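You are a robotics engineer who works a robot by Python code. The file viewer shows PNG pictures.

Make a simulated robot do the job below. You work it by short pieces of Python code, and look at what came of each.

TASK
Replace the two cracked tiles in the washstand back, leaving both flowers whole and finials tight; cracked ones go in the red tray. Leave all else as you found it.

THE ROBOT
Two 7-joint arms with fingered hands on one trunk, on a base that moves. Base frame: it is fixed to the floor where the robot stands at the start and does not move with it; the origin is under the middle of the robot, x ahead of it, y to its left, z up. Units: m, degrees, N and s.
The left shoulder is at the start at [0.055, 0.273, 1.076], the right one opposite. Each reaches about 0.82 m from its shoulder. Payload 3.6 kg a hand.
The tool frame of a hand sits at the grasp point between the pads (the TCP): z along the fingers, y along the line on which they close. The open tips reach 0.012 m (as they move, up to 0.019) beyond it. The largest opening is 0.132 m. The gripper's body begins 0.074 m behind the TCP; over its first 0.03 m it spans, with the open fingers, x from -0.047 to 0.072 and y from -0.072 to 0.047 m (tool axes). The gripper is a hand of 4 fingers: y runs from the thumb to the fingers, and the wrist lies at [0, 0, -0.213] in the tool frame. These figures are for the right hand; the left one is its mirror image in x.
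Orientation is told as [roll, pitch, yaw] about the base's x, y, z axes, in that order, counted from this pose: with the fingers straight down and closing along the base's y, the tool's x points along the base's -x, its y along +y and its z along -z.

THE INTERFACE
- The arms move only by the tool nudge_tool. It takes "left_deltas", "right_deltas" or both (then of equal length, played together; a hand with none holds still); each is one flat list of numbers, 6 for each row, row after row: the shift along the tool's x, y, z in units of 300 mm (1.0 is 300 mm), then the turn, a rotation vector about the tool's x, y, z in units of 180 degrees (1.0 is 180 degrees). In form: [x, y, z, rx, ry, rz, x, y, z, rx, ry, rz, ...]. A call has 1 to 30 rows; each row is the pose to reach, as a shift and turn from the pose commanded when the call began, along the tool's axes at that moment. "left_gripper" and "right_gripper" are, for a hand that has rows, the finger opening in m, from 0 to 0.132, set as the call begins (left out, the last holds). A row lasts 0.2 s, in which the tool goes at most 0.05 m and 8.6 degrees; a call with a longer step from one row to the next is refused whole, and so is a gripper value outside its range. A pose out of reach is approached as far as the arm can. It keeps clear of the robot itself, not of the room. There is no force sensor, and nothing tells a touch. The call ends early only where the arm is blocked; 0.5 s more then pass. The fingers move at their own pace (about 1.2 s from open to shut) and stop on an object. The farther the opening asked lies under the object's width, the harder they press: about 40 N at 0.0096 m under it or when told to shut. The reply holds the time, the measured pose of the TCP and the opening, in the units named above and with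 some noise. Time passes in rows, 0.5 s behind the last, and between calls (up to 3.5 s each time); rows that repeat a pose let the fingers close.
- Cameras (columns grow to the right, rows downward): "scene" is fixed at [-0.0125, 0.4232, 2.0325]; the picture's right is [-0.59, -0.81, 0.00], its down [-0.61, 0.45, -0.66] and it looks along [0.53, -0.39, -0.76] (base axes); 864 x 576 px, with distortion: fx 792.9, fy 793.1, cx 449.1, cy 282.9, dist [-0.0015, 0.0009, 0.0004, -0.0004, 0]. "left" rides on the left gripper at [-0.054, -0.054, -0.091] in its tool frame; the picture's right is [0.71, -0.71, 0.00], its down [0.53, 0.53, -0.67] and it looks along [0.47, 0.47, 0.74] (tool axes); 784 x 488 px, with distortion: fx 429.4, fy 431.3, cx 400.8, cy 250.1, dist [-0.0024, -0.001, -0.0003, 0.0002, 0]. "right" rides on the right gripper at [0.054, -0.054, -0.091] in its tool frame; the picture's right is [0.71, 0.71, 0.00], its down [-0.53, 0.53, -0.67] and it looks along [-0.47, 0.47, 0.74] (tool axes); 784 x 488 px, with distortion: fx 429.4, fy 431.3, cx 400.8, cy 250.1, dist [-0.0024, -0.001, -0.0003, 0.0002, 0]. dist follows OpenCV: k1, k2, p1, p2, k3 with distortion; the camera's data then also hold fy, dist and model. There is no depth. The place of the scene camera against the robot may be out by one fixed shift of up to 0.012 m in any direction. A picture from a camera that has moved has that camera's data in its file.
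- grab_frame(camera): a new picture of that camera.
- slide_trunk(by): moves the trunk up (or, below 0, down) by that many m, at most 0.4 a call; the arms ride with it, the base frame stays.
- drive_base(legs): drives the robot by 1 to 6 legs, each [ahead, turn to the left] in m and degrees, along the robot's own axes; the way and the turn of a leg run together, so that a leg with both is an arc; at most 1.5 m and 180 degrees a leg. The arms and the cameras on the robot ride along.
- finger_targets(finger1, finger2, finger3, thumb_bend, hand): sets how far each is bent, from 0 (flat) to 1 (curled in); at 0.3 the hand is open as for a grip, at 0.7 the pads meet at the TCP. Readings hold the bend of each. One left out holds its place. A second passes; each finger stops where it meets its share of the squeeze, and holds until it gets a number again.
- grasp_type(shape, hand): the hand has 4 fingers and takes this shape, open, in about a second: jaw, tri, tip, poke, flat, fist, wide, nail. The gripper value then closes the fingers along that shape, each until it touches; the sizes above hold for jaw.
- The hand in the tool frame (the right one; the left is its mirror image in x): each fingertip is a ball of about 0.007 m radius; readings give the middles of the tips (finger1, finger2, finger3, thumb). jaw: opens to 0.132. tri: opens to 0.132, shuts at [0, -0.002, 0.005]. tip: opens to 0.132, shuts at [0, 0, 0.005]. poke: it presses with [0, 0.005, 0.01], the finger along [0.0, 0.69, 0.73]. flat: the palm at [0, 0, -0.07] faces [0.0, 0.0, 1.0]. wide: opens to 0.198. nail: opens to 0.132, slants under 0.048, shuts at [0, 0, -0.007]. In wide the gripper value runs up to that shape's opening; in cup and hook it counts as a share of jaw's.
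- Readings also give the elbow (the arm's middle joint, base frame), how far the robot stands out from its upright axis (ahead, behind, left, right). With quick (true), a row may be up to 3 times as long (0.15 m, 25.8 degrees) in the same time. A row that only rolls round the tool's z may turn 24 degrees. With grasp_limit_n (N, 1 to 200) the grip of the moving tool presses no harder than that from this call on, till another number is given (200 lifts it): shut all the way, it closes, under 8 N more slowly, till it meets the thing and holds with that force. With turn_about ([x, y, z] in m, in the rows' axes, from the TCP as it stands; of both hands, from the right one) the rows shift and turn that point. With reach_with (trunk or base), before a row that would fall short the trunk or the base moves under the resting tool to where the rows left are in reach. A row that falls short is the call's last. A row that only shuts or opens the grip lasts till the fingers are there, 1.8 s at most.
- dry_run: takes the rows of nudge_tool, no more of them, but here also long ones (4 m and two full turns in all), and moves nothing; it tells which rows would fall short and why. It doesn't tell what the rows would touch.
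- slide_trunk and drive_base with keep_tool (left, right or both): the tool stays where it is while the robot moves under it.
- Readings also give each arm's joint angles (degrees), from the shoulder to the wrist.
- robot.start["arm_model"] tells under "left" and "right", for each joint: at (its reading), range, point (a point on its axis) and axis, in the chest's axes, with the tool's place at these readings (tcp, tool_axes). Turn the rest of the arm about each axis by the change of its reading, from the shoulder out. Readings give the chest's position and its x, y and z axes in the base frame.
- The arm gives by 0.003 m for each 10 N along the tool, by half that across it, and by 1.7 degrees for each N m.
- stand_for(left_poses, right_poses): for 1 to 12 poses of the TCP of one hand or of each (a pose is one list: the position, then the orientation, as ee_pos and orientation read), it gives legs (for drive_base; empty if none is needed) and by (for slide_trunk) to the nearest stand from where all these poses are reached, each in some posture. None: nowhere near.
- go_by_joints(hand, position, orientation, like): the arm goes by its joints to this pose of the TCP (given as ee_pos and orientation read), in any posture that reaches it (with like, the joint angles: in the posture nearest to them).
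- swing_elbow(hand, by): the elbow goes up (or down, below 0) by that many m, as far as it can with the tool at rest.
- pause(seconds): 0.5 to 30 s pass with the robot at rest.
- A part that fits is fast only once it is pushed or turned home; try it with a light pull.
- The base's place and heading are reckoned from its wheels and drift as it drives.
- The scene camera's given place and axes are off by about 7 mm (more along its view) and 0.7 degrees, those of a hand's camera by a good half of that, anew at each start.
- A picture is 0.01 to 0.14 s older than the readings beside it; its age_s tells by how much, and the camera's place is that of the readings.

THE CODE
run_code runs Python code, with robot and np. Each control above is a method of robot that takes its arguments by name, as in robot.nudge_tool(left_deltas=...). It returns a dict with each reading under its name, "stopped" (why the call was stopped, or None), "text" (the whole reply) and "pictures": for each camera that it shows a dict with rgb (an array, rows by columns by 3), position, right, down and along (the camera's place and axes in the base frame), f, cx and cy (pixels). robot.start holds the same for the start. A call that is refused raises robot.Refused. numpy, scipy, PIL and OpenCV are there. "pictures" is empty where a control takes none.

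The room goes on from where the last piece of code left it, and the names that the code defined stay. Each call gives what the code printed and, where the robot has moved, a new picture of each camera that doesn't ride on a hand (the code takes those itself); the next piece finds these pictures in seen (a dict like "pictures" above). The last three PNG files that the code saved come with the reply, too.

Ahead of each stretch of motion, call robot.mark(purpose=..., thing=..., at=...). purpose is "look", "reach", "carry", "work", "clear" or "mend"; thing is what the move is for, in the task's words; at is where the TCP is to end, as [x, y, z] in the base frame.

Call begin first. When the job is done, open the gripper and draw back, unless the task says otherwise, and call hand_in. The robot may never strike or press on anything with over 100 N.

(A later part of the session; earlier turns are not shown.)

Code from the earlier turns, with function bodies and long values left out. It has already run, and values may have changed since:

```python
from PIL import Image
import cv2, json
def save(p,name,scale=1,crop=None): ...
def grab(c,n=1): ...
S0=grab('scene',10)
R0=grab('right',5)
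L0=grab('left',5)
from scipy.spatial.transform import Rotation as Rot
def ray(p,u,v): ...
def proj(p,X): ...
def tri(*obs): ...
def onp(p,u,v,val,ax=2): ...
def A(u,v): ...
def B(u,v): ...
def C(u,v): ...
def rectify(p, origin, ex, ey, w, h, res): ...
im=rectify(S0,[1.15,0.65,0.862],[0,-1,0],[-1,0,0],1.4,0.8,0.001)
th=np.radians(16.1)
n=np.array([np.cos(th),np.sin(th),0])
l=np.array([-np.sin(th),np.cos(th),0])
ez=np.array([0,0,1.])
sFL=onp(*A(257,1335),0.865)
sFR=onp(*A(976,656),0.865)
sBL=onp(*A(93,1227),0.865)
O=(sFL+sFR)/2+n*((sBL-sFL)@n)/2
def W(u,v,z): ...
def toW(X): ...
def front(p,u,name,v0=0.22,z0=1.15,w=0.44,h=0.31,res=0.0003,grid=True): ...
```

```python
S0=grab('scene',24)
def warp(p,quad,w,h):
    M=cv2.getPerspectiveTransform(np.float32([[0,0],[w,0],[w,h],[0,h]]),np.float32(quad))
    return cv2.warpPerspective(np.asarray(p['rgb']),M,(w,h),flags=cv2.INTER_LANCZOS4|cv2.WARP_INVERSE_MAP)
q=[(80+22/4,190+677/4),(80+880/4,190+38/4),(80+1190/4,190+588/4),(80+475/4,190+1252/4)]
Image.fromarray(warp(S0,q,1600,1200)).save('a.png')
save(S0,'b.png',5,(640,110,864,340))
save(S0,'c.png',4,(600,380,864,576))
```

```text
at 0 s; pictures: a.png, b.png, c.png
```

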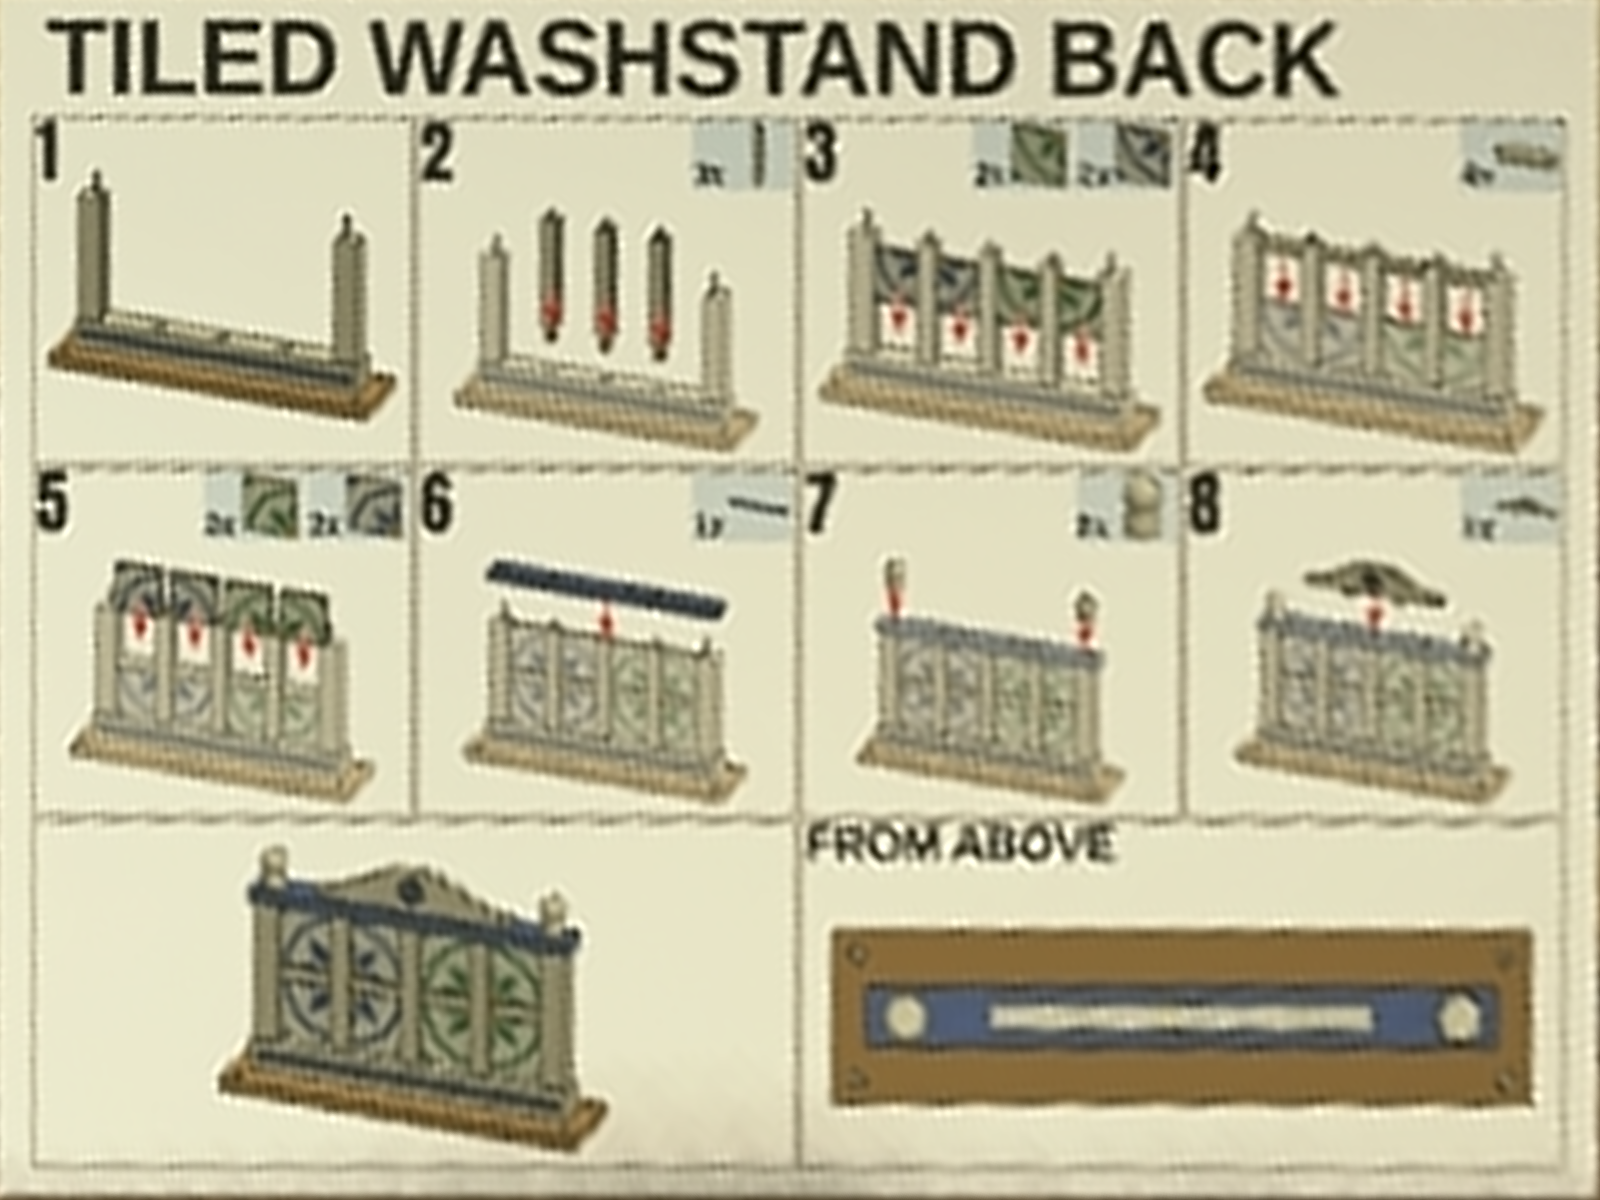

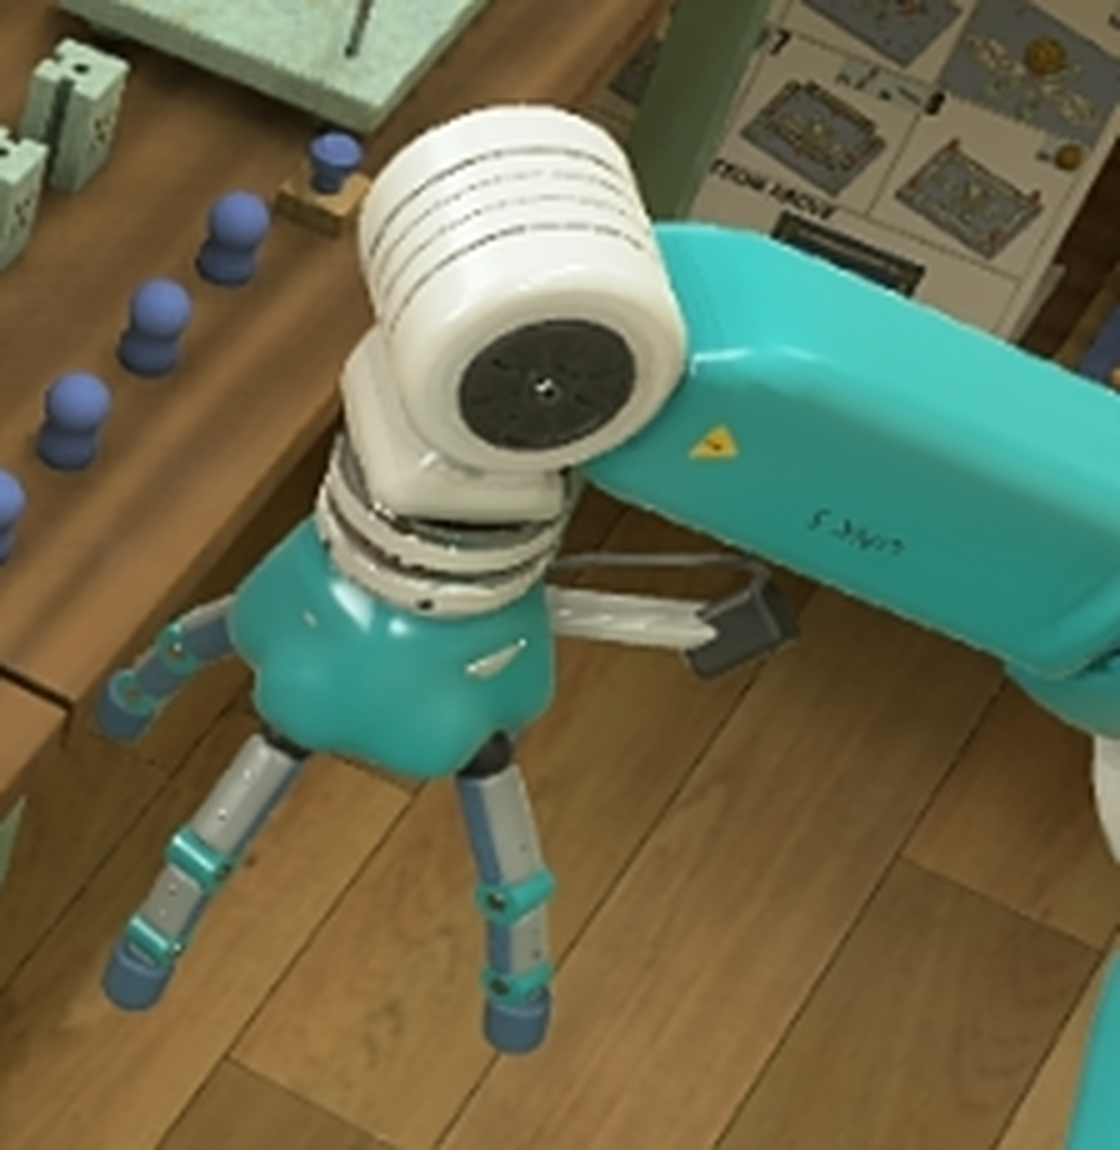

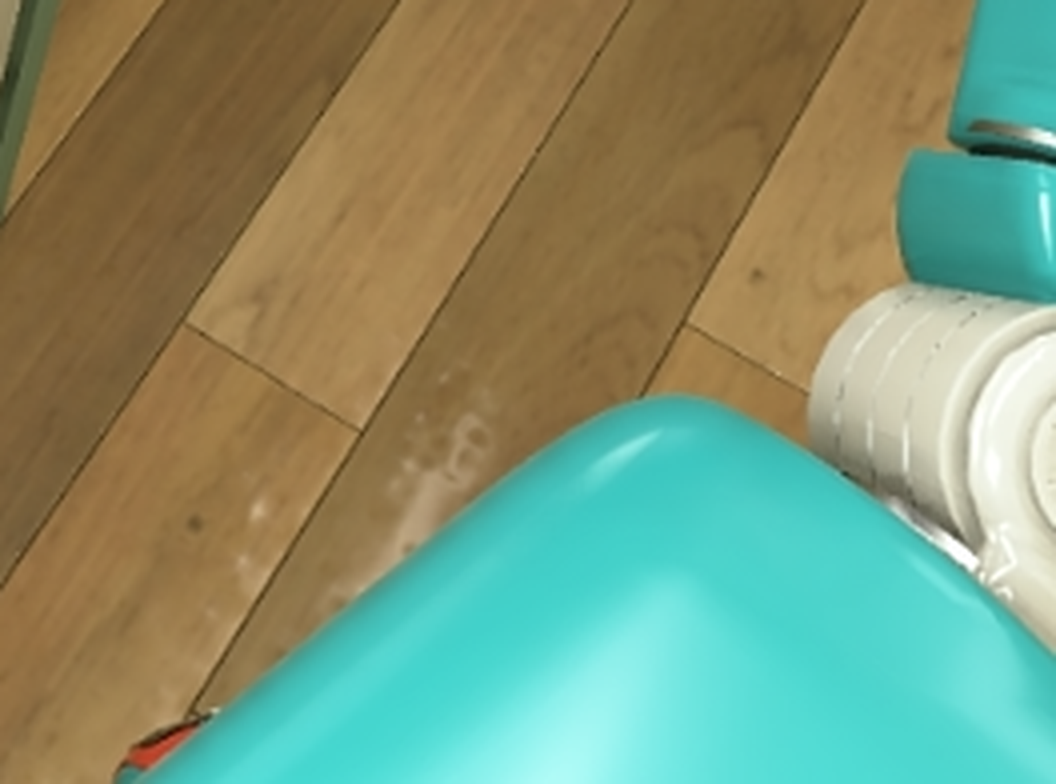

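```python
def Bq(u,v): return (S0,640+u/5-.5,110+v/5-.5)
T=np.array([0.3765,-0.3145,1.1654])
print('f2 (plane x)');
for nme,(u,v) in dict(base=(287,735),mid=(185,862),dist=(143,948),tip=(133,975)).items():
    X=onp(*Bq(u,v),T[0],0)-T; print(nme,X)
print('f1 (plane y)')
for nme,(u,v) in dict(base=(486,750),mid=(516,897),dist=(518,985),tip=(517,1020)).items():
    X=onp(*Bq(u,v),T[1],1)-T; print(nme,X)
for X in [[-0.073,0,-0.005],[0,0.073,-0.005],[0.073,0,-0.005],[-0.054,-0.054,0.091],[0,0,0.213]]:
    print(X,(proj(S0,T+X)+.5-[640,110])*5)
def pose(u,v,z,yaw=16): return list(W(u,v,z))+[0,0,yaw]
r=robot.stand_for(left_poses=[pose(0,.172,1.1),pose(0,.126,0.97),pose(0,.126,1.15),pose(-.2,.45,.92),pose(-.31,.35,.92),pose(-.22,.1,.92)],right_poses=[pose(0,-.172,1.1),pose(0,-.042,0.97),pose(0,-.042,1.15),pose(-.31,.35,.92),pose(-.22,.1,.92)])
print(r)
```

```text
f2 (plane x)
base [0.     0.0371 0.0824]
mid [0.     0.0667 0.0503]
dist [0.     0.0737 0.0186]
tip [0.     0.0743 0.0072]
f1 (plane y)
base [-0.0364  0.      0.0844]
mid [-0.0602  0.      0.0461]
dist [-0.0706  0.      0.0186]
tip [-0.0744  0.      0.007 ]
[-0.073, 0, -0.005] [ 501.1558 1043.885 ]
[0, 0.073, -0.005] [ 127.2986 1000.5776]
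[0.073, 0, -0.005] [118.6682 736.0403]
[-0.054, -0.054, 0.091] [677.072  685.3099]
[0, 0, 0.213] [513.194  312.8962]
{'stopped': None, 'text': 'legs: None\nby: None', 'legs': None, 'by': None, 'pictures': {}}
at 0 s; pictures: scene
```

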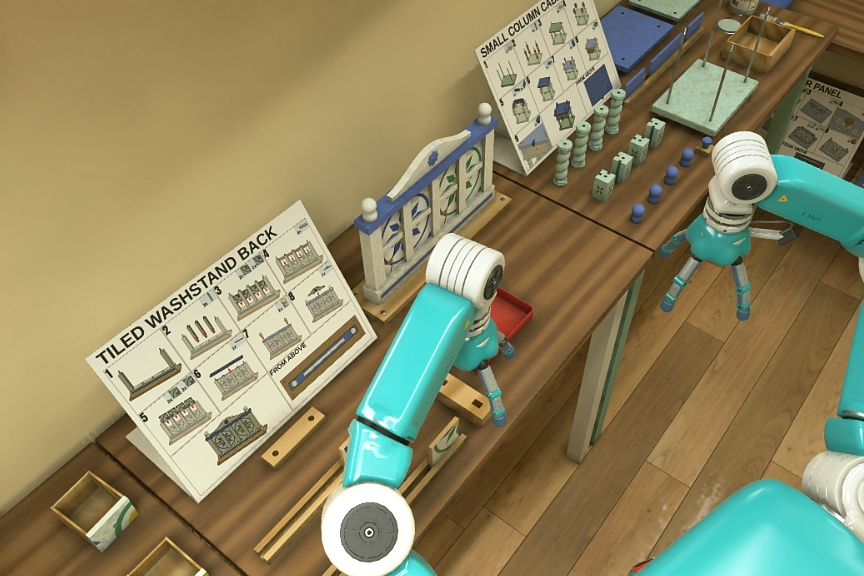

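```python
from scipy.optimize import least_squares
AM=robot.start['arm_model']
def rotv(a,t):
    K=np.array([[0,-a[2],a[1]],[a[2],0,-a[0]],[-a[1],a[0],0]]); return np.eye(3)+np.sin(t)*K+(1-np.cos(t))*K@K
MD={h:dict(at=np.array(AM[h]['at']),rng=np.array(AM[h]['range']),pt=np.array(AM[h]['point']),ax=np.array([np.array(a)/np.linalg.norm(a) for a in AM[h]['axis']]),tcp=np.array(AM[h]['tcp']),R=np.array(AM[h]['tool_axes']).T) for h in ['left','right']}
def fk(h,q,full=False):
    m=MD[h];R=np.eye(3);t=np.zeros(3);pts=[];axs=[]
    for i in range(7):
        pts.append(R@m['pt'][i]+t);axs.append(R@m['ax'][i])
        Ri=rotv(m['ax'][i],np.radians(q[i]-m['at'][i]))
        t=R@(m['pt'][i]-Ri@m['pt'][i])+t;R=R@Ri
    if full: return R@m['tcp']+t,R@m['R'],np.array(pts),np.array(axs)
    return R@m['tcp']+t,R@m['R']
R0m=np.diag([-1.,1,-1])
def o2R(o): return Rot.from_euler('xyz',o,degrees=True).as_matrix()@R0m
def R2o(R): return Rot.from_matrix(R@R0m.T).as_euler('xyz',degrees=True)
def ik(h,p,R,q0,it=60,mar=2):
    q=np.array(q0,float);rg=MD[h]['rng']
    for k in range(it):
        P_,R_,pts,axs=fk(h,q,True)
        e=np.r_[p-P_,0.2*Rot.from_matrix(R@R_.T).as_rotvec()]
        if np.linalg.norm(e)<3e-4: break
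        J=np.vstack([np.cross(axs,P_-pts).T,0.2*axs.T])
        for rep in range(3):
            dq=J.T@np.linalg.solve(J@J.T+2e-4*np.eye(6),e)
            bad=((q<=rg[:,0]+mar)&(dq<0))|((q>=rg[:,1]-mar)&(dq>0))
            if not bad.any(): break
            J[:,bad]=0
        dq=np.degrees(dq); dq*=min(1,15/max(1e-9,np.abs(dq).max()))
        q=np.clip(q+dq,rg[:,0]+mar,rg[:,1]-mar)
    return q,np.linalg.norm(e)
for h in ['left']:
    m=MD[h]
    P_,R_,pts,axs=fk(h,m['at'],True)
    print(np.linalg.norm(pts[3]-pts[1]),np.linalg.norm(pts[5]-pts[3]),np.linalg.norm(P_-pts[5]))
    for e in [2,20,40,65,100,144]:
        q=m['at'].copy();q[3]=e
        P_,R_,pts,axs=fk(h,q,True);print(e,np.linalg.norm(pts[5]-pts[1]),np.linalg.norm(pts[5]-pts[0]))
for lp,rp in [([pose(0,.172,1.1),pose(0,.126,0.97),pose(0,.126,1.15),pose(-.2,.45,.92),pose(-.31,.35,.92),pose(-.22,.1,.92)],[pose(0,-.172,1.1),pose(0,-.042,0.97),pose(0,-.042,1.15),pose(-.22,.1,.92)]),
  ([pose(0,.172,1.1),pose(0,.126,0.97),pose(0,.126,1.15),pose(-.2,.45,.92),pose(-.31,.35,.92),pose(-.22,.1,.92),pose(0,-.042,0.97),pose(0,-.042,1.15)],[pose(0,-.172,1.1)]),
  ([pose(0,.172,1.1)],[pose(0,-.172,1.1)])]:
    r=robot.stand_for(left_poses=lp,right_poses=rp);print(r['text'])
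```

```text
0.3133680424038163 0.28944562529083073 0.21286399413710153
2 0.6009088490553619 0.6412963624887834
20 0.6010071516853506 0.6337430444235381
40 0.5837998951775554 0.6072778914431357
65 0.5375047605700805 0.5487533895541399
100 0.4307224708062476 0.42494023740505293
144 0.2419424522139966 0.21953186759233276
legs: [[0.0, -26.6], [0.5031, 0.0], [0.0, 41.6]]
by: 0.3
legs: None
by: None
legs: [[0.0, -26.6], [0.5031, 0.0], [0.0, 26.6]]
by: 0.2
at 0 s; pictures: scene
```

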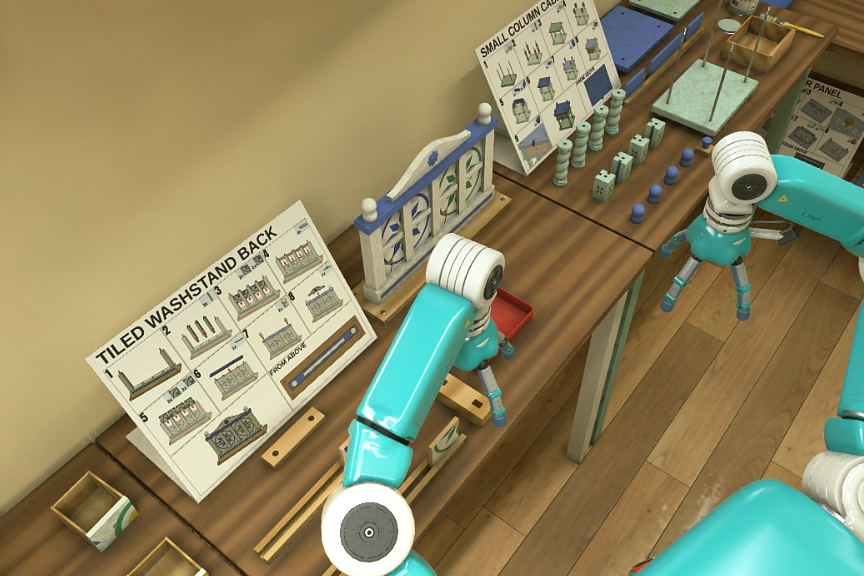

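```python
im=cv2.resize(L0['rgb'],None,fx=2,fy=2,interpolation=cv2.INTER_CUBIC)
def line(im,p,a,b,col,s=2):
    pts=[proj(p,np.array(a)+(np.array(b)-np.array(a))*t) for t in (0,1)]
    cv2.line(im,tuple(int(x) for x in (pts[0]+.5)*s),tuple(int(x) for x in (pts[1]+.5)*s),col,1,cv2.LINE_AA)
line(im,L0,[0,0,0],[0,0,1.2],(255,0,0))
for z in np.arange(0,1.21,0.1):
    u=(proj(L0,[0,0,z])+.5)*2; cv2.circle(im,tuple(int(x) for x in u),3,(255,0,0),-1); cv2.putText(im,'%.1f'%z,tuple(int(x) for x in u+[5,0]),0,.5,(0,0,255),1)
Image.fromarray(im).save('a.png')
def Lq(u,v): return (L0,u/1.5-.5,v/1.5-.5)
for nme,(u,v) in dict(rodA=(710,63),rodB=(798,218),plateL=(627,55),basefl=(692,45),torsoFL=(770,420),torsoRed=(803,370)).items():
    print(nme,[onp(*Lq(u,v),z)[:2].round(3).tolist() for z in ([0.1,0.2,0.3,0.4] if v<300 else [0.7,0.8,0.9,1.0])])
print([onp(S0,768,480,z) for z in (1.1,1.2,1.3)],[onp(S0,632,572,z) for z in (.8,0.9,1.0,1.1,1.2,1.3)])
print(tri((S0,632,570),Lq(790,385)))
for nme,(u,v) in dict(edge1=(652,251),edge2=(415,545)).items(): print(nme,toW(onp(S0,u,v,0.85)))
print('leg',toW(onp(S0,580,461,0)),toW(onp(S0,598,444,0)))
```

```text
rodA [[0.136, 0.118], [0.168, 0.108], [0.2, 0.099], [0.231, 0.09]]
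rodB [[-0.212, 0.175], [-0.15, 0.16], [-0.088, 0.146], [-0.026, 0.132]]
plateL [[0.244, 0.208], [0.266, 0.19], [0.289, 0.173], [0.311, 0.156]]
basefl [[0.179, 0.121], [0.207, 0.112], [0.235, 0.102], [0.263, 0.092]]
torsoFL [[-0.049, 0.268], [0.051, 0.221], [0.15, 0.174], [0.249, 0.128]]
torsoRed [[-0.008, 0.193], [0.084, 0.16], [0.176, 0.127], [0.268, 0.094]]
[array([ 0.1286, -0.1873,  1.1   ]), array([ 0.1135, -0.1218,  1.2   ]), array([ 0.0984, -0.0564,  1.3   ])] [array([ 0.1981, -0.0863,  0.8   ]), array([ 0.181, -0.045,  0.9  ]), array([ 0.164 , -0.0036,  1.    ]), array([0.1469, 0.0377, 1.1   ]), array([0.1298, 0.079 , 1.2   ]), array([0.1127, 0.1204, 1.3   ])]
(array([0.204 , 0.0559, 0.9954]), [np.float64(0.07130767033693154), np.float64(0.07130767033693151)])
edge1 [-0.3592 -0.27    0.85  ]
edge2 [-0.3664  0.5055  0.85  ]
leg [-0.3361 -0.229   0.    ] [-0.3487 -0.3074  0.    ]
at 0 s; pictures: a.png
```

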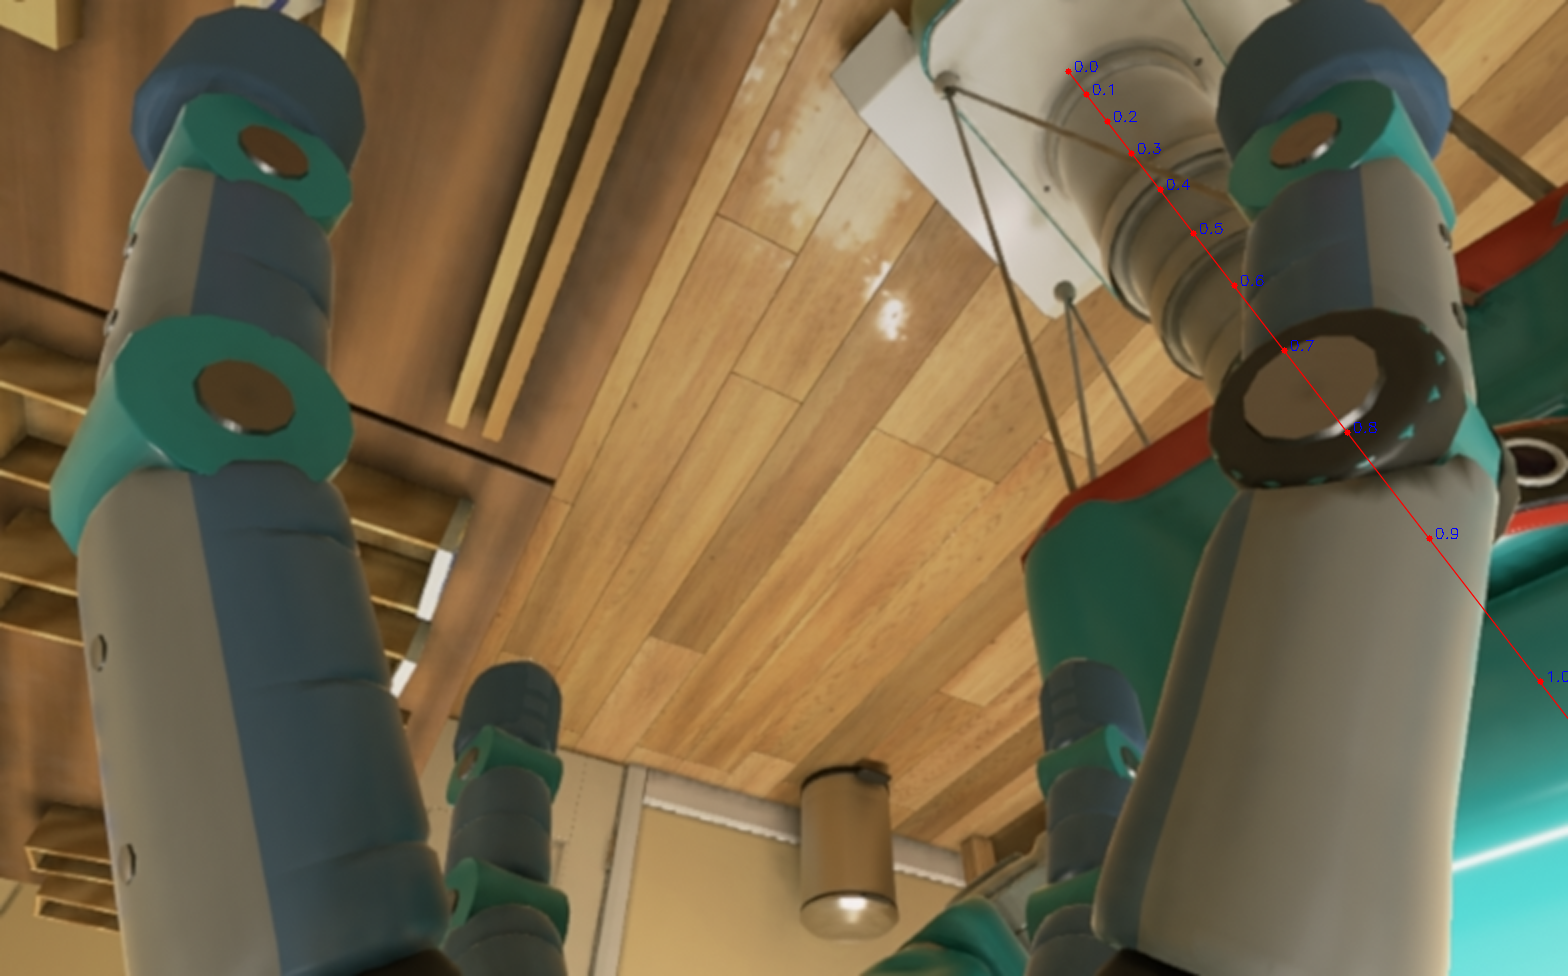

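```python
print('wall',toW(onp(S0,95,438,0.85)),toW(onp(S0,345,235,0.85)))
print('board top', [toW(onp(S0,300,200,z)) for z in (1.1,1.15,1.2)], toW(onp(S0,377,337,.85)), toW(onp(S0,198,503,.85)))
for nme,o in dict(r2a=B(55,1082),r2b=B(105,1125),blue=B(398,668),gl=B(755,662),gr=B(863,546),trayc=B(1168,105)).items(): print(nme,[toW(onp(*o,z)) for z in (0.866,0.926)])
Rw=np.array([n,l,ez]).T
def Rz(a): return Rot.from_euler('z',a,degrees=True).as_matrix()
def Ry(a): return Rot.from_euler('y',a,degrees=True).as_matrix()
def Rx(a): return Rot.from_euler('x',a,degrees=True).as_matrix()
def RW(yaw,tilt=0): return Ry(-tilt)@Rz(yaw)@R0m   # in W frame; tilt>0: palm toward the robot
tp=[((0,.172,1.10),135,0),((0,.172,1.16),135,0),((0,-.172,1.10),135,0),((0,-.172,1.16),135,0),((0,.126,.97),135,0),((0,.126,.97),135,30),((0,.126,1.16),135,0),((0,-.042,.97),135,0),((0,-.042,.97),135,30),((0,-.042,1.16),135,0),
    ((-.305,.36,.92),135,0),((-.305,.36,1.0),135,0),((-.2,.44,.92),135,0),((-.2,.53,.88),135,0),((-.305,.45,.88),135,0),((-.2,.36,.92),135,0),((-.22,.1,.92),135,0),((-.11,0,.86),135,0),((-.22,-.1,.88),135,0)]
def chestT(ub,vb,hd,dz,pitch=4.5):
    Rb=Rz(hd); return np.array([ub,vb,0])+Rb@np.array([0.0173,0,1.0469+dz]),Rb@Ry(pitch)
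def evalstand(ub,vb,hd,dz,verbose=False):
    c,Rc=chestT(ub,vb,hd,dz);out=[]
    for p,yaw,tilt in tp:
        q,e=ik('right',Rc.T@(np.array(p)-c),Rc.T@RW(yaw,tilt),[100,50,-70,70,-40,90,0],mar=5)
        out.append((e,q))
        if verbose: print(p,tilt,round(e*1000,1),q.round(0))
    return sum(e>1e-3 for e,q in out),round(min(q[3] for e,q in out)),round(max(q[3] for e,q in out))
for ub,vb,hd in [(-.54,.30,0),(-.55,.30,10),(-.56,.28,15),(-.56,.32,15),(-.58,.30,25),(-.58,.25,25),(-.58,.35,25)]:
    print((ub,vb,hd),[(dz,evalstand(ub,vb,hd,dz)) for dz in (.15,.2,.25,.3)])
```

```text
wall [0.1791 0.6912 0.85  ] [0.1695 0.0795 0.85  ]
board top [array([0.1016, 0.2306, 1.1   ]), array([0.0581, 0.2646, 1.15  ]), array([0.0146, 0.2986, 1.2   ])] [-0.058   0.2396  0.85  ] [-0.0493  0.663   0.85  ]
r2a [array([-0.1828,  0.6652,  0.866 ]), array([-0.2099,  0.6755,  0.926 ])]
r2b [array([-0.2097,  0.6652,  0.866 ]), array([-0.2354,  0.6755,  0.926 ])]
blue [array([-0.1657,  0.4573,  0.866 ]), array([-0.1936,  0.4782,  0.926 ])]
gl [array([-0.2808,  0.3651,  0.866 ]), array([-0.3028,  0.3908,  0.926 ])]
gr [array([-0.2826,  0.2937,  0.866 ]), array([-0.3045,  0.3231,  0.926 ])]
trayc [array([-0.2506,  0.0128,  0.866 ]), array([-0.2742,  0.0566,  0.926 ])]
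(-0.54, 0.3, 0) [(0.15, (np.int64(1), 50, 135)), (0.2, (np.int64(1), 49, 131)), (0.25, (np.int64(1), 48, 126)), (0.3, (np.int64(1), 45, 119))]
(-0.55, 0.3, 10) [(0.15, (np.int64(1), 53, 139)), (0.2, (np.int64(0), 45, 139)), (0.25, (np.int64(1), 39, 133)), (0.3, (np.int64(1), 37, 126))]
(-0.56, 0.28, 15) [(0.15, (np.int64(1), 51, 139)), (0.2, (np.int64(0), 43, 139)), (0.25, (np.int64(1), 33, 135)), (0.3, (np.int64(1), 32, 127))]
(-0.56, 0.32, 15) [(0.15, (np.int64(1), 67, 139)), (0.2, (np.int64(1), 62, 139)), (0.25, (np.int64(0), 53, 136)), (0.3, (np.int64(0), 40, 129))]
(-0.58, 0.3, 25) [(0.15, (np.int64(1), 73, 139)), (0.2, (np.int64(1), 68, 139)), (0.25, (np.int64(0), 60, 139)), (0.3, (np.int64(0), 49, 133))]
(-0.58, 0.25, 25) [(0.15, (np.int64(2), 54, 139)), (0.2, (np.int64(1), 46, 139)), (0.25, (np.int64(0), 34, 138)), (0.3, (np.int64(1), 18, 130))]
(-0.58, 0.35, 25) [(0.15, (np.int64(2), 68, 139)), (0.2, (np.int64(1), 73, 139)), (0.25, (np.int64(1), 76, 139)), (0.3, (np.int64(0), 68, 133))]
at 0 s; pictures: none, as the robot has not moved
```

```python
def trick(ub,vb,hd,poses):
    c=np.array([ub,vb,0]);Rb=Rz(hd);out=[]
    for p,yaw,tilt in poses:
        out.append([float(x) for x in list(Rb.T@(np.array(p)-c))+list(R2o(Rb.T@RW(yaw,tilt)))])
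    return robot.stand_for(right_poses=out)['text']
for st in [(-.56,.32,15),(-.57,.31,20),(-.55,.32,10)]:
    print(st,trick(*st,tp[:10]),trick(*st,tp[10:]),trick(*st,[tp[i] for i in (2,3,4,7,9,10,11,12,13,16,17,18)]))
evalstand(-.56,.32,15,.26,True)
```

```text
(-0.56, 0.32, 15) legs: [[0.0, -45.0], [0.1061, 0.0], [0.0, 45.0]]
by: 0.0 legs: [[0.0, -90.0], [-0.075, 0.0], [0.0, 90.0]]
by: 0.0 legs: [[0.0, 30.0]]
by: 0.3
(-0.57, 0.31, 20) legs: [[0.0, -45.0], [0.1061, 0.0], [0.0, 45.0]]
by: 0.0 legs: [[0.0, -90.0], [-0.075, 0.0], [0.0, 90.0]]
by: 0.0 legs: [[0.0, 30.0]]
by: 0.3
(-0.55, 0.32, 10) legs: [[0.0, -45.0], [0.1061, 0.0], [0.0, 45.0]]
by: 0.1 legs: [[0.0, -90.0], [-0.075, 0.0], [0.0, 90.0]]
by: 0.0 legs: [[0.0, 15.0]]
by: 0.2
(0, 0.172, 1.1) 0 0.1 [ 93.  65. -92.  96. -79.  75.  18.]
(0, 0.172, 1.16) 0 0.0 [ 99.  67. -89.  95. -75.  82.  16.]
(0, -0.172, 1.1) 0 0.1 [ 73.  98. -85.  81. -73.  74. -34.]
(0, -0.172, 1.16) 0 0.1 [ 79. 100. -82.  80. -73.  83. -34.]
(0, 0.126, 0.97) 0 0.1 [ 79.  64. -96.  92. -89.  62.  14.]
(0, 0.126, 0.97) 30 0.0 [  75.   69.  -98.  115. -140.   59.   55.]
(0, 0.126, 1.16) 0 0.0 [ 96.  74. -88.  98. -76.  82.  12.]
(0, -0.042, 0.97) 0 0.0 [ 68.  82. -90.  90. -84.  59.  -9.]
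(0, -0.042, 0.97) 30 0.0 [  60.   92.  -92.  113. -138.   38.   36.]
(0, -0.042, 1.16) 0 0.0 [ 86.  93. -83.  95. -76.  83. -11.]
(-0.305, 0.36, 0.92) 0 0.2 [  92.   16. -109.  115. -111.   59.   94.]
(-0.305, 0.36, 1.0) 0 0.0 [ 104.   21. -104.  123.  -99.   59.   94.]
(-0.2, 0.44, 0.92) 0 0.1 [  95.   11. -108.   86.  -89.   55.   63.]
(-0.2, 0.53, 0.88) 0 0.1 [  89.   -9. -108.   51.  -80.   58.   47.]
(-0.305, 0.45, 0.88) 0 0.0 [  92.   -0. -111.   90.  -99.   53.   83.]
(-0.2, 0.36, 0.92) 0 0.0 [  91.   25. -109.  103. -101.   55.   70.]
(-0.22, 0.1, 0.92) 0 0.0 [  66.   74. -103.  135. -127.   60.   56.]
(-0.11, 0, 0.86) 0 0.2 [  59.   77.  -99.  105. -109.   44.   19.]
(-0.22, -0.1, 0.88) 0 0.1 [  47.   98. -102.  121. -121.   33.   19.]
at 0 s; pictures: scene
```

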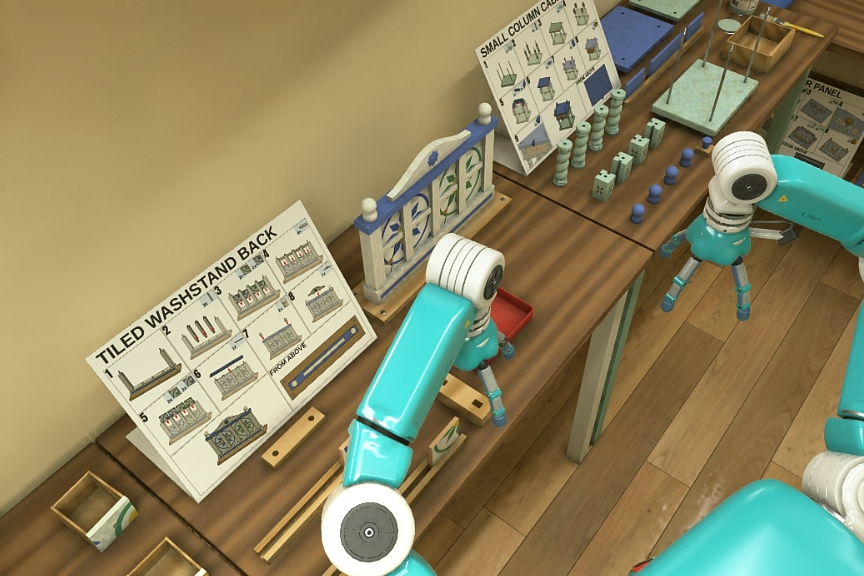

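```python
def trick(ub,vb,hd,poses,hand='right'):
    c=np.array([ub,vb,0]);Rb=Rz(hd);out=[]
    for p,yaw,tilt in poses:
        out.append([float(x) for x in list(Rb.T@(np.array(p)-c))+list(R2o(Rb.T@RW(yaw,tilt)))])
    r=robot.stand_for(**{hand+'_poses':out}); return r['legs'],r['by']
import time
t=time.time()
for p in tp: print(p,trick(-.56,.32,15,[p]))
print(time.time()-t)
```

```text
((0, 0.172, 1.1), 135, 0) ([], 0.1)
((0, 0.172, 1.16), 135, 0) ([[0.075, 0.0]], 0.0)
((0, -0.172, 1.1), 135, 0) ([[0.0, -45.0], [0.1061, 0.0], [0.0, 45.0]], 0.0)
((0, -0.172, 1.16), 135, 0) ([[0.0, -45.0], [0.1061, 0.0], [0.0, 45.0]], 0.1)
((0, 0.126, 0.97), 135, 0) ([], 0.0)
((0, 0.126, 0.97), 135, 30) ([], 0.0)
((0, 0.126, 1.16), 135, 0) ([[0.075, 0.0]], 0.0)
((0, -0.042, 0.97), 135, 0) ([], 0.0)
((0, -0.042, 0.97), 135, 30) ([], 0.0)
((0, -0.042, 1.16), 135, 0) ([], 0.2)
((-0.305, 0.36, 0.92), 135, 0) ([], 0.0)
((-0.305, 0.36, 1.0), 135, 0) ([], 0.0)
((-0.2, 0.44, 0.92), 135, 0) ([], 0.0)
((-0.2, 0.53, 0.88), 135, 0) ([[0.0, -90.0], [-0.075, 0.0], [0.0, 90.0]], 0.0)
((-0.305, 0.45, 0.88), 135, 0) ([], 0.0)
((-0.2, 0.36, 0.92), 135, 0) ([], 0.0)
((-0.22, 0.1, 0.92), 135, 0) ([], 0.0)
((-0.11, 0, 0.86), 135, 0) ([], 0.0)
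((-0.22, -0.1, 0.88), 135, 0) ([], 0.0)
4.708397150039673
at 0 s; pictures: scene
```

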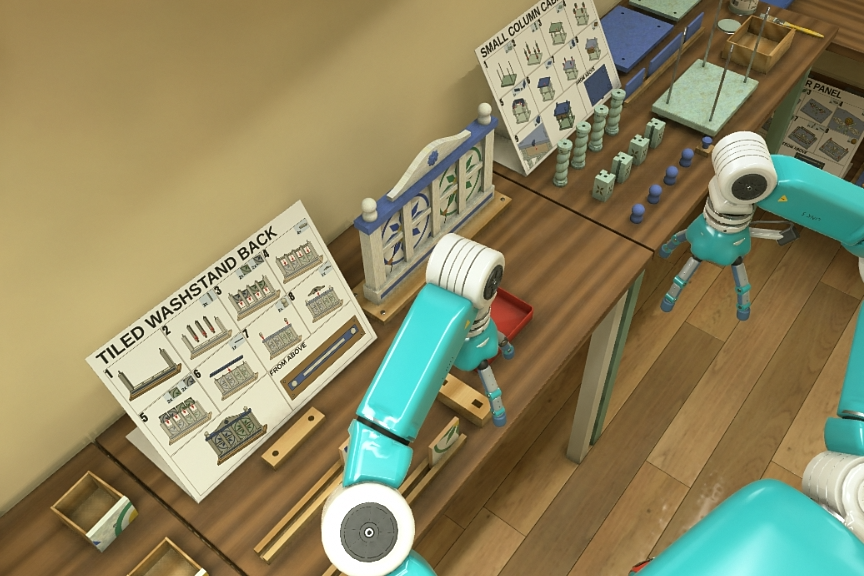

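```python
def ok(x,y,z,yaw=120):
    r=robot.stand_for(right_poses=[[x,y,z,0,0,yaw]]); return (r['legs']==[]),r['by']
for z in (0.87,0.97,1.1,1.16,1.25):
    lo,hi=0.45,0.75;b=None
    for k in range(6):
        m=(lo+hi)/2;o,by=ok(m,-0.3,z)
        if o: lo=m;b=by
        else: hi=m
    print(z,round(lo,3),b)
```

```text
0.87 0.544 -0.1
0.97 0.53 0.0
1.1 0.506 0.1
1.16 0.483 0.1
1.25 0.483 0.2
at 0 s; pictures: scene
```

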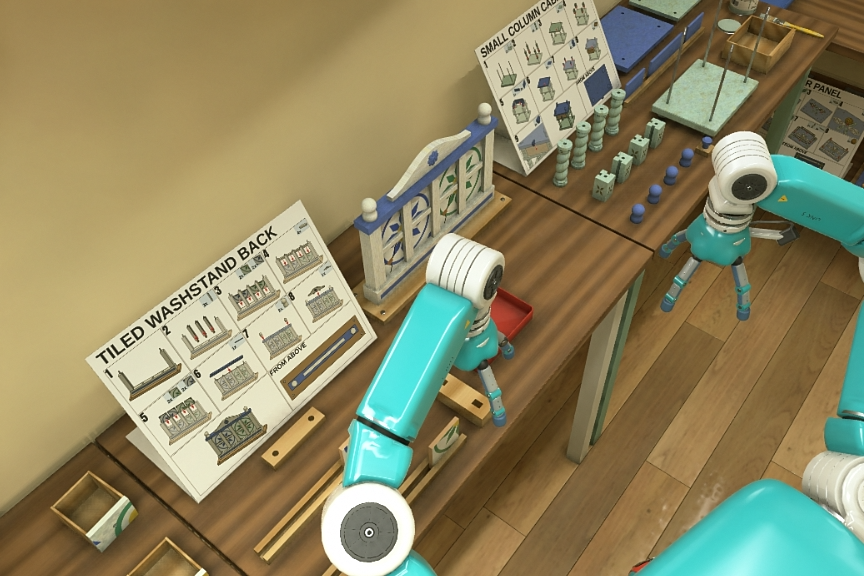

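```python
def rows_from(p0,R0_,poses):
    out=[]
    for p,R in poses:
        out+=list(R0_.T@(np.array(p)-p0)/0.3)+list(Rot.from_matrix(R0_.T@R).as_rotvec()/np.pi)
    return [float(x) for x in out]
p0=np.array([0.3762,-0.3144,1.1654]);R00=o2R([0,0,0])
for z in (0.87,0.97,1.1):
    ps=[([0.42,-0.3,z],o2R([0,0,60]))]+[([x,-0.3,z],o2R([0,0,120])) for x in np.arange(0.5,0.69,0.02)]
    r=robot.dry_run(right_deltas=rows_from(p0,R00,ps)); print(z,r['text'])
```

```text
0.87 right hand would fall short: row 11 (row 11: the arm is stretched; short by 0.018 m and 0.0 degrees; no clear posture reaches the last pose from here; it does with the base 0.1 m ahead and 0.0 to the left; it does with the tool turned by [15.0, -26.0, 0.0] degrees about the base axes; with reach_with the robot looks for a place from which the rows are in reach)
right fingertips at the last pose, as now bent (base frame): [[0.714, -0.362, 0.867], [0.616, -0.336, 0.867], [0.642, -0.238, 0.867], [0.742, -0.264, 0.867]]
0.97 right hand would fall short: row 10, 11 (row 10: the arm is stretched; short by 0.01 m and 0.0 degrees; no clear posture reaches the last pose from here; it does with the base 0.1 m ahead and 0.0 to the left; it does with the tool turned by [15.0, -26.0, 0.0] degrees about the base axes; with reach_with the robot looks for a place from which the rows are in reach)
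right fingertips at the last pose, as now bent (base frame): [[0.714, -0.362, 0.967], [0.616, -0.336, 0.967], [0.642, -0.238, 0.967], [0.742, -0.264, 0.967]]
1.1 right hand would fall short: row 8, 9, 10, 11 (row 8: the arm is stretched; short by 0.01 m and 0.0 degrees; no clear posture reaches the last pose from here; it does with the base 0.1 m ahead and 0.0 to the left and the trunk moved by 0.15; with reach_with the robot looks for a place from which the rows are in reach)
right fingertips at the last pose, as now bent (base frame): [[0.714, -0.362, 1.097], [0.616, -0.336, 1.097], [0.642, -0.238, 1.097], [0.742, -0.264, 1.097]]
at 0 s; pictures: scene
```

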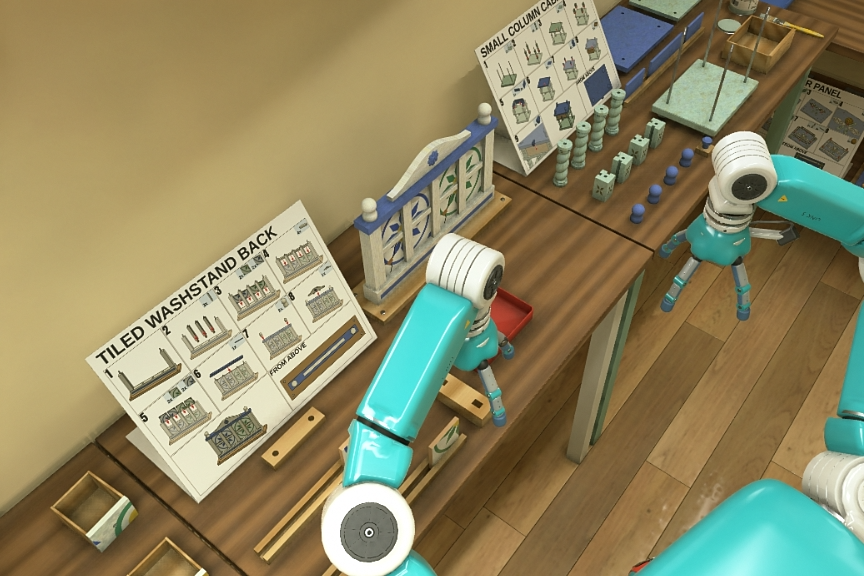

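```python
def show(r,h='right'):
    print('t',r.get('time_s'),'stopped',r['stopped'])
    for k in [h+'_ee_pos',h+'_orientation',h+'_opening',h+'_bend',h+'_fingertips',h+'_joint angles',h+'_elbow','chest position']:
        if k in r: print(' ',k,r[k])
robot.mark(purpose='reach',thing='left finial',at=[float(x) for x in W(0,0.172,1.10)])
r=robot.slide_trunk(by=0.2,keep_tool='both'); print(r['text'])
```

```text
time_s: 3.3
left_ee_pos: [0.4473, 0.0645, 1.1617]
left_orientation: [0.0, 0.0, 0.0]
left_opening: 0.1318
left_shape: jaw
left_bend: [0.3, 0.3, 0.3, 0.3]
left_fingertips: [[-0.0731, 0.0003, 0.0053], [0.0, 0.0728, 0.0046], [0.0734, -0.0007, 0.0048], [0.0, -0.0727, 0.0051]]
left_joint angles: [100.0, 36.5, -72.5, 89.0, -75.7, 94.1, -16.0]
left_elbow: [0.3393, 0.3302, 1.35]
right_ee_pos: [0.3755, -0.3144, 1.1635]
right_orientation: [0.0, 0.2, 0.0]
right_opening: 0.1318
right_shape: jaw
right_bend: [0.3, 0.3, 0.3, 0.3]
right_fingertips: [[0.0713, 0.0001, 0.0047], [-0.0012, 0.0723, 0.005], [-0.0718, -0.0004, 0.0052], [0.0006, -0.0726, 0.0055]]
right_joint angles: [103.4, 85.0, -87.2, 119.6, -68.0, 86.6, 143.7]
right_elbow: [0.1813, -0.5308, 1.3837]
trunk travel left (down, up): [-0.525, 0.151]
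robot x, y, heading: [-0.0014, 0.0014, -0.1]
stands out: [0.527, 0.251, 0.389, 0.604]
chest position: [0.0023, -0.0005, 1.2458]
chest axes: [[1.0, 0.0, -0.0076], [0.0, 1.0, 0.0], [0.0076, 0.0, 1.0]]
at 3 s; pictures: scene
```

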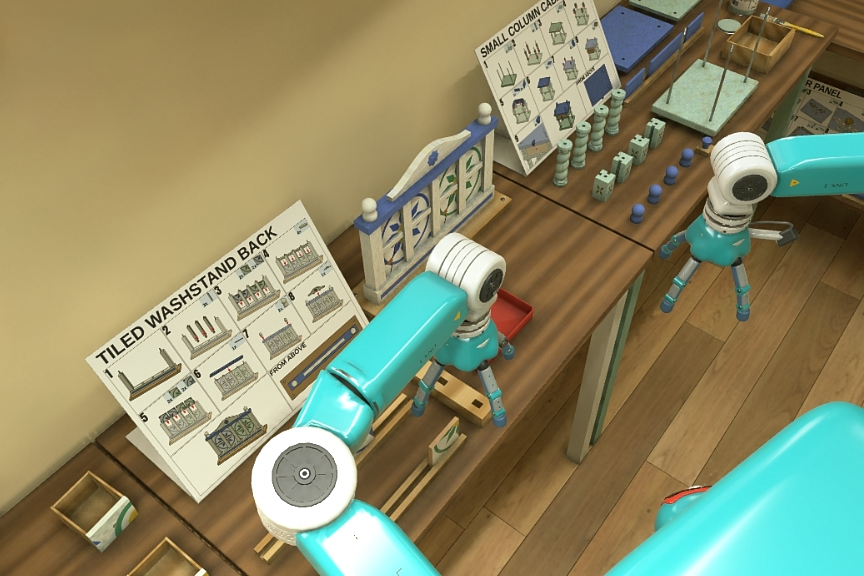

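```python
def dry_trick(ub,vb,hd,poses):
    c=np.array([ub,vb,0]);Rb=Rz(hd);ps=[]
    for p,yaw,tilt in poses: ps.append((Rb.T@(np.array(p)-c),Rb.T@RW(yaw,tilt)))
    r=robot.dry_run(right_deltas=rows_from(p0,R00,ps)); return r['text']
seq1=[((0,.172,1.16),135,0),((0,.172,1.10),135,0),((0,.172,1.16),135,0),((0,-.172,1.16),135,0),((0,-.172,1.10),135,0),((-.11,-.1,1.1),135,0),((-.11,0,.86),135,0),((-.11,0,1.16),135,0),((0,-.042,1.16),135,0),((0,-.042,.97),135,0),((0,-.042,.97),135,30),((0,-.042,1.16),135,0)]
seq2=[((0,.126,1.16),135,0),((0,.126,.97),135,30),((0,.126,1.16),135,0),((-.2,.36,1.0),135,0),((-.2,.36,.92),135,0),((-.2,.44,.92),135,0),((-.305,.44,.87),135,0),((-.305,.36,.92),135,0),((-.305,.36,1.0),135,0),((-.22,.1,.92),135,0)]
for st in [(-.56,.32,15),(-.55,.31,12)]:
    print(st);print(dry_trick(*st,seq1));print(dry_trick(*st,seq2))
def chestT(ub,vb,hd,dz,pitch=0.44):
    Rb=Rz(hd); return np.array([ub,vb,0])+Rb@np.array([0.0037,0,1.0469+dz]),Rb@Ry(pitch)
evalstand(-.555,.315,14,.2,True)
```

```text
(-0.56, 0.32, 15)
every row is in reach
right fingertips at the last pose, as now bent (base frame): [[0.482, -0.557, 1.157], [0.383, -0.531, 1.157], [0.41, -0.432, 1.157], [0.509, -0.458, 1.157]]
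every row is in reach
right fingertips at the last pose, as now bent (base frame): [[0.306, -0.363, 0.917], [0.208, -0.337, 0.917], [0.234, -0.238, 0.917], [0.333, -0.264, 0.917]]
(-0.55, 0.31, 12)
every row is in reach
right fingertips at the last pose, as now bent (base frame): [[0.503, -0.519, 1.157], [0.403, -0.498, 1.157], [0.424, -0.398, 1.157], [0.525, -0.419, 1.157]]
right hand would fall short: row 6, 7 (row 6: the arm would meet the other arm; short by 0.03 m and 0.0 degrees; another posture of the arm reaches the last pose; with reach_with the robot looks for a place from which the rows are in reach)
right fingertips at the last pose, as now bent (base frame): [[0.317, -0.334, 0.917], [0.217, -0.313, 0.917], [0.238, -0.214, 0.917], [0.339, -0.234, 0.917]]
(0, 0.172, 1.1) 0 0.0 [ 96.  62. -90.  91. -74.  81.  15.]
(0, 0.172, 1.16) 0 0.1 [101.  63. -88.  88. -70.  88.  13.]
(0, -0.172, 1.1) 0 0.0 [ 78.  95. -83.  78. -74.  84. -33.]
(0, -0.172, 1.16) 0 0.0 [ 84.  95. -81.  75. -75.  93. -34.]
(0, 0.126, 0.97) 0 0.0 [ 82.  63. -95.  92. -84.  68.  13.]
(0, 0.126, 0.97) 30 0.0 [  80.   69.  -99.  117. -130.   60.   50.]
(0, 0.126, 1.16) 0 0.0 [ 99.  69. -87.  91. -71.  89.   9.]
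(0, -0.042, 0.97) 0 0.2 [ 72.  82. -90.  91. -82.  67. -10.]
(0, -0.042, 0.97) 30 0.0 [  67.   94.  -93.  116. -126.   43.   27.]
(0, -0.042, 1.16) 0 0.0 [ 91.  88. -83.  89. -74.  92. -12.]
(-0.305, 0.36, 0.92) 0 0.0 [  99.   17. -107.  118.  -99.   56.   90.]
(-0.305, 0.36, 1.0) 0 0.1 [ 109.   23. -100.  123.  -86.   57.   86.]
(-0.2, 0.44, 0.92) 0 0.0 [  98.   12. -105.   87.  -82.   57.   60.]
(-0.2, 0.53, 0.88) 0 0.0 [  93.   -9. -105.   54.  -74.   61.   46.]
(-0.305, 0.45, 0.88) 0 0.0 [  99.    0. -108.   94.  -90.   53.   80.]
(-0.2, 0.36, 0.92) 0 0.1 [  95.   25. -106.  105.  -91.   57.   66.]
(-0.22, 0.1, 0.92) 0 0.3 [  79.   74. -110.  139. -115.   59.   55.]
(-0.11, 0, 0.86) 0 0.0 [  63.   80.  -98.  111. -103.   51.   17.]
(-0.22, -0.1, 0.88) 0 0.0 [  52.  104. -101.  127. -111.   41.   11.]
at 3 s; pictures: scene
```

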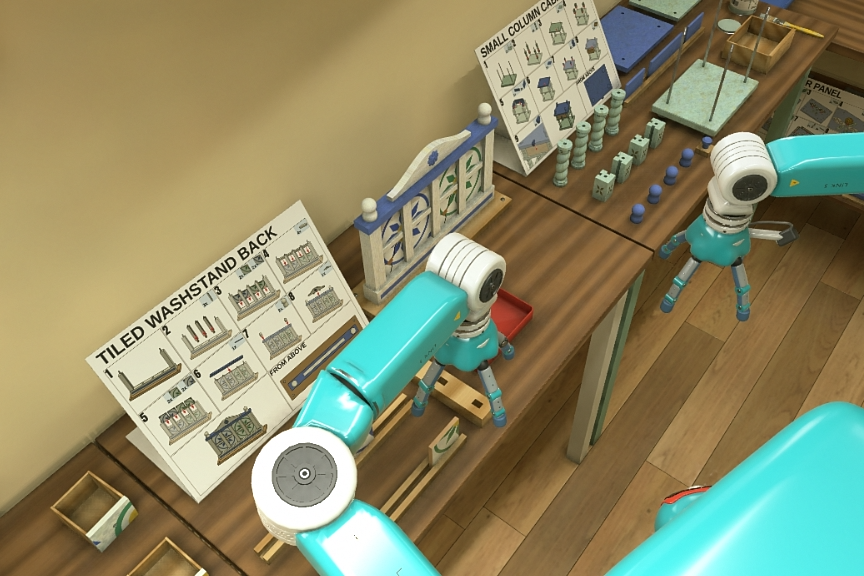

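```python
tgt=W(-.56,.32,0); hd=16.1+15
def sim(legs,s=(-0.0014,0.0014,-0.1)):
    x,y,h=s;h=np.radians(h);tr=[]
    for a,t in legs:
        t=np.radians(t)
        for k in range(50):
            x+=a/50*np.cos(h+t/100);y+=a/50*np.sin(h+t/100);h+=t/50;tr.append((x,y,h))
    return np.array(tr)
f=lambda z:(sim([(z[0],z[1]),(z[0],hd+0.1-z[1])])[-1,:2]-tgt[:2])
z=least_squares(f,[0.15,-30]).x; legs=[[float(z[0]),float(z[1])],[float(z[0]),float(hd+0.1-z[1])]]; print(legs)
tr=sim(legs)
for nm,pt in dict(L=(0.447,0.064),R=(0.376,-0.314),rodR=(0.125,-0.17),rodL=(0.125,0.17),baseR=(0.25,-0.21)).items():
    Q=np.array([toW([x+pt[0]*np.cos(h)-pt[1]*np.sin(h),y+pt[0]*np.sin(h)+pt[1]*np.cos(h),0]) for x,y,h in tr]); print(nm,Q[:,0].max(),Q[:,1].min(),Q[-1])
r=robot.drive_base(legs=legs); print(r['text'])
R1=grab('right',4);L1=grab('left',4);save(R1,'r.png',1.6);save(L1,'l.png',1.6)
```

```text
[[0.15239996570858985, -39.08204735329563], [0.15239996570858985, 70.28204735329564]]
L -0.14112129111777744 0.03828049728529985 [-0.1448  0.4975  0.    ]
R -0.11554270915333315 -0.13739552119931345 [-0.1155  0.114   0.    ]
rodR -0.3952600340466523 0.12031623669838168 [-0.3953  0.1881  0.    ]
rodL -0.45904521684351096 0.3633243617110788 [-0.4833  0.5166  0.    ]
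baseR -0.26416654395641787 0.02261776848396061 [-0.2642  0.1819  0.    ]
time_s: 9.3
left_ee_pos: [0.6532, 0.1939, 1.1618]
left_orientation: [-0.1, 0.0, 30.8]
left_opening: 0.1318
left_shape: jaw
left_bend: [0.3, 0.3, 0.3, 0.3]
left_fingertips: [[-0.0731, 0.0003, 0.0053], [0.0, 0.0728, 0.0046], [0.0734, -0.0007, 0.0048], [0.0, -0.0727, 0.0051]]
left_joint angles: [100.0, 36.7, -72.4, 89.0, -75.6, 94.2, -16.2]
left_elbow: [0.4239, 0.3688, 1.349]
right_ee_pos: [0.785, -0.1672, 1.1654]
right_orientation: [0.2, 0.3, 30.7]
right_opening: 0.1318
right_shape: jaw
right_bend: [0.3, 0.3, 0.3, 0.3]
right_fingertips: [[0.0713, 0.0001, 0.0047], [-0.0012, 0.0723, 0.005], [-0.0718, -0.0004, 0.0052], [0.0006, -0.0726, 0.0055]]
right_joint angles: [103.4, 84.8, -87.1, 119.4, -67.8, 86.7, 143.8]
right_elbow: [0.7284, -0.4542, 1.387]
trunk travel left (down, up): [-0.523, 0.153]
robot x, y, heading: [0.2984, -0.089, 30.7]
stands out: [0.527, 0.261, 0.39, 0.604]
chest position: [0.3041, -0.0895, 1.2454]
chest axes: [[0.8592, 0.5116, -0.0073], [-0.5116, 0.8592, 0.0], [0.0063, 0.0037, 1.0]]
at 9 s; pictures: scene, r.png, l.png
```

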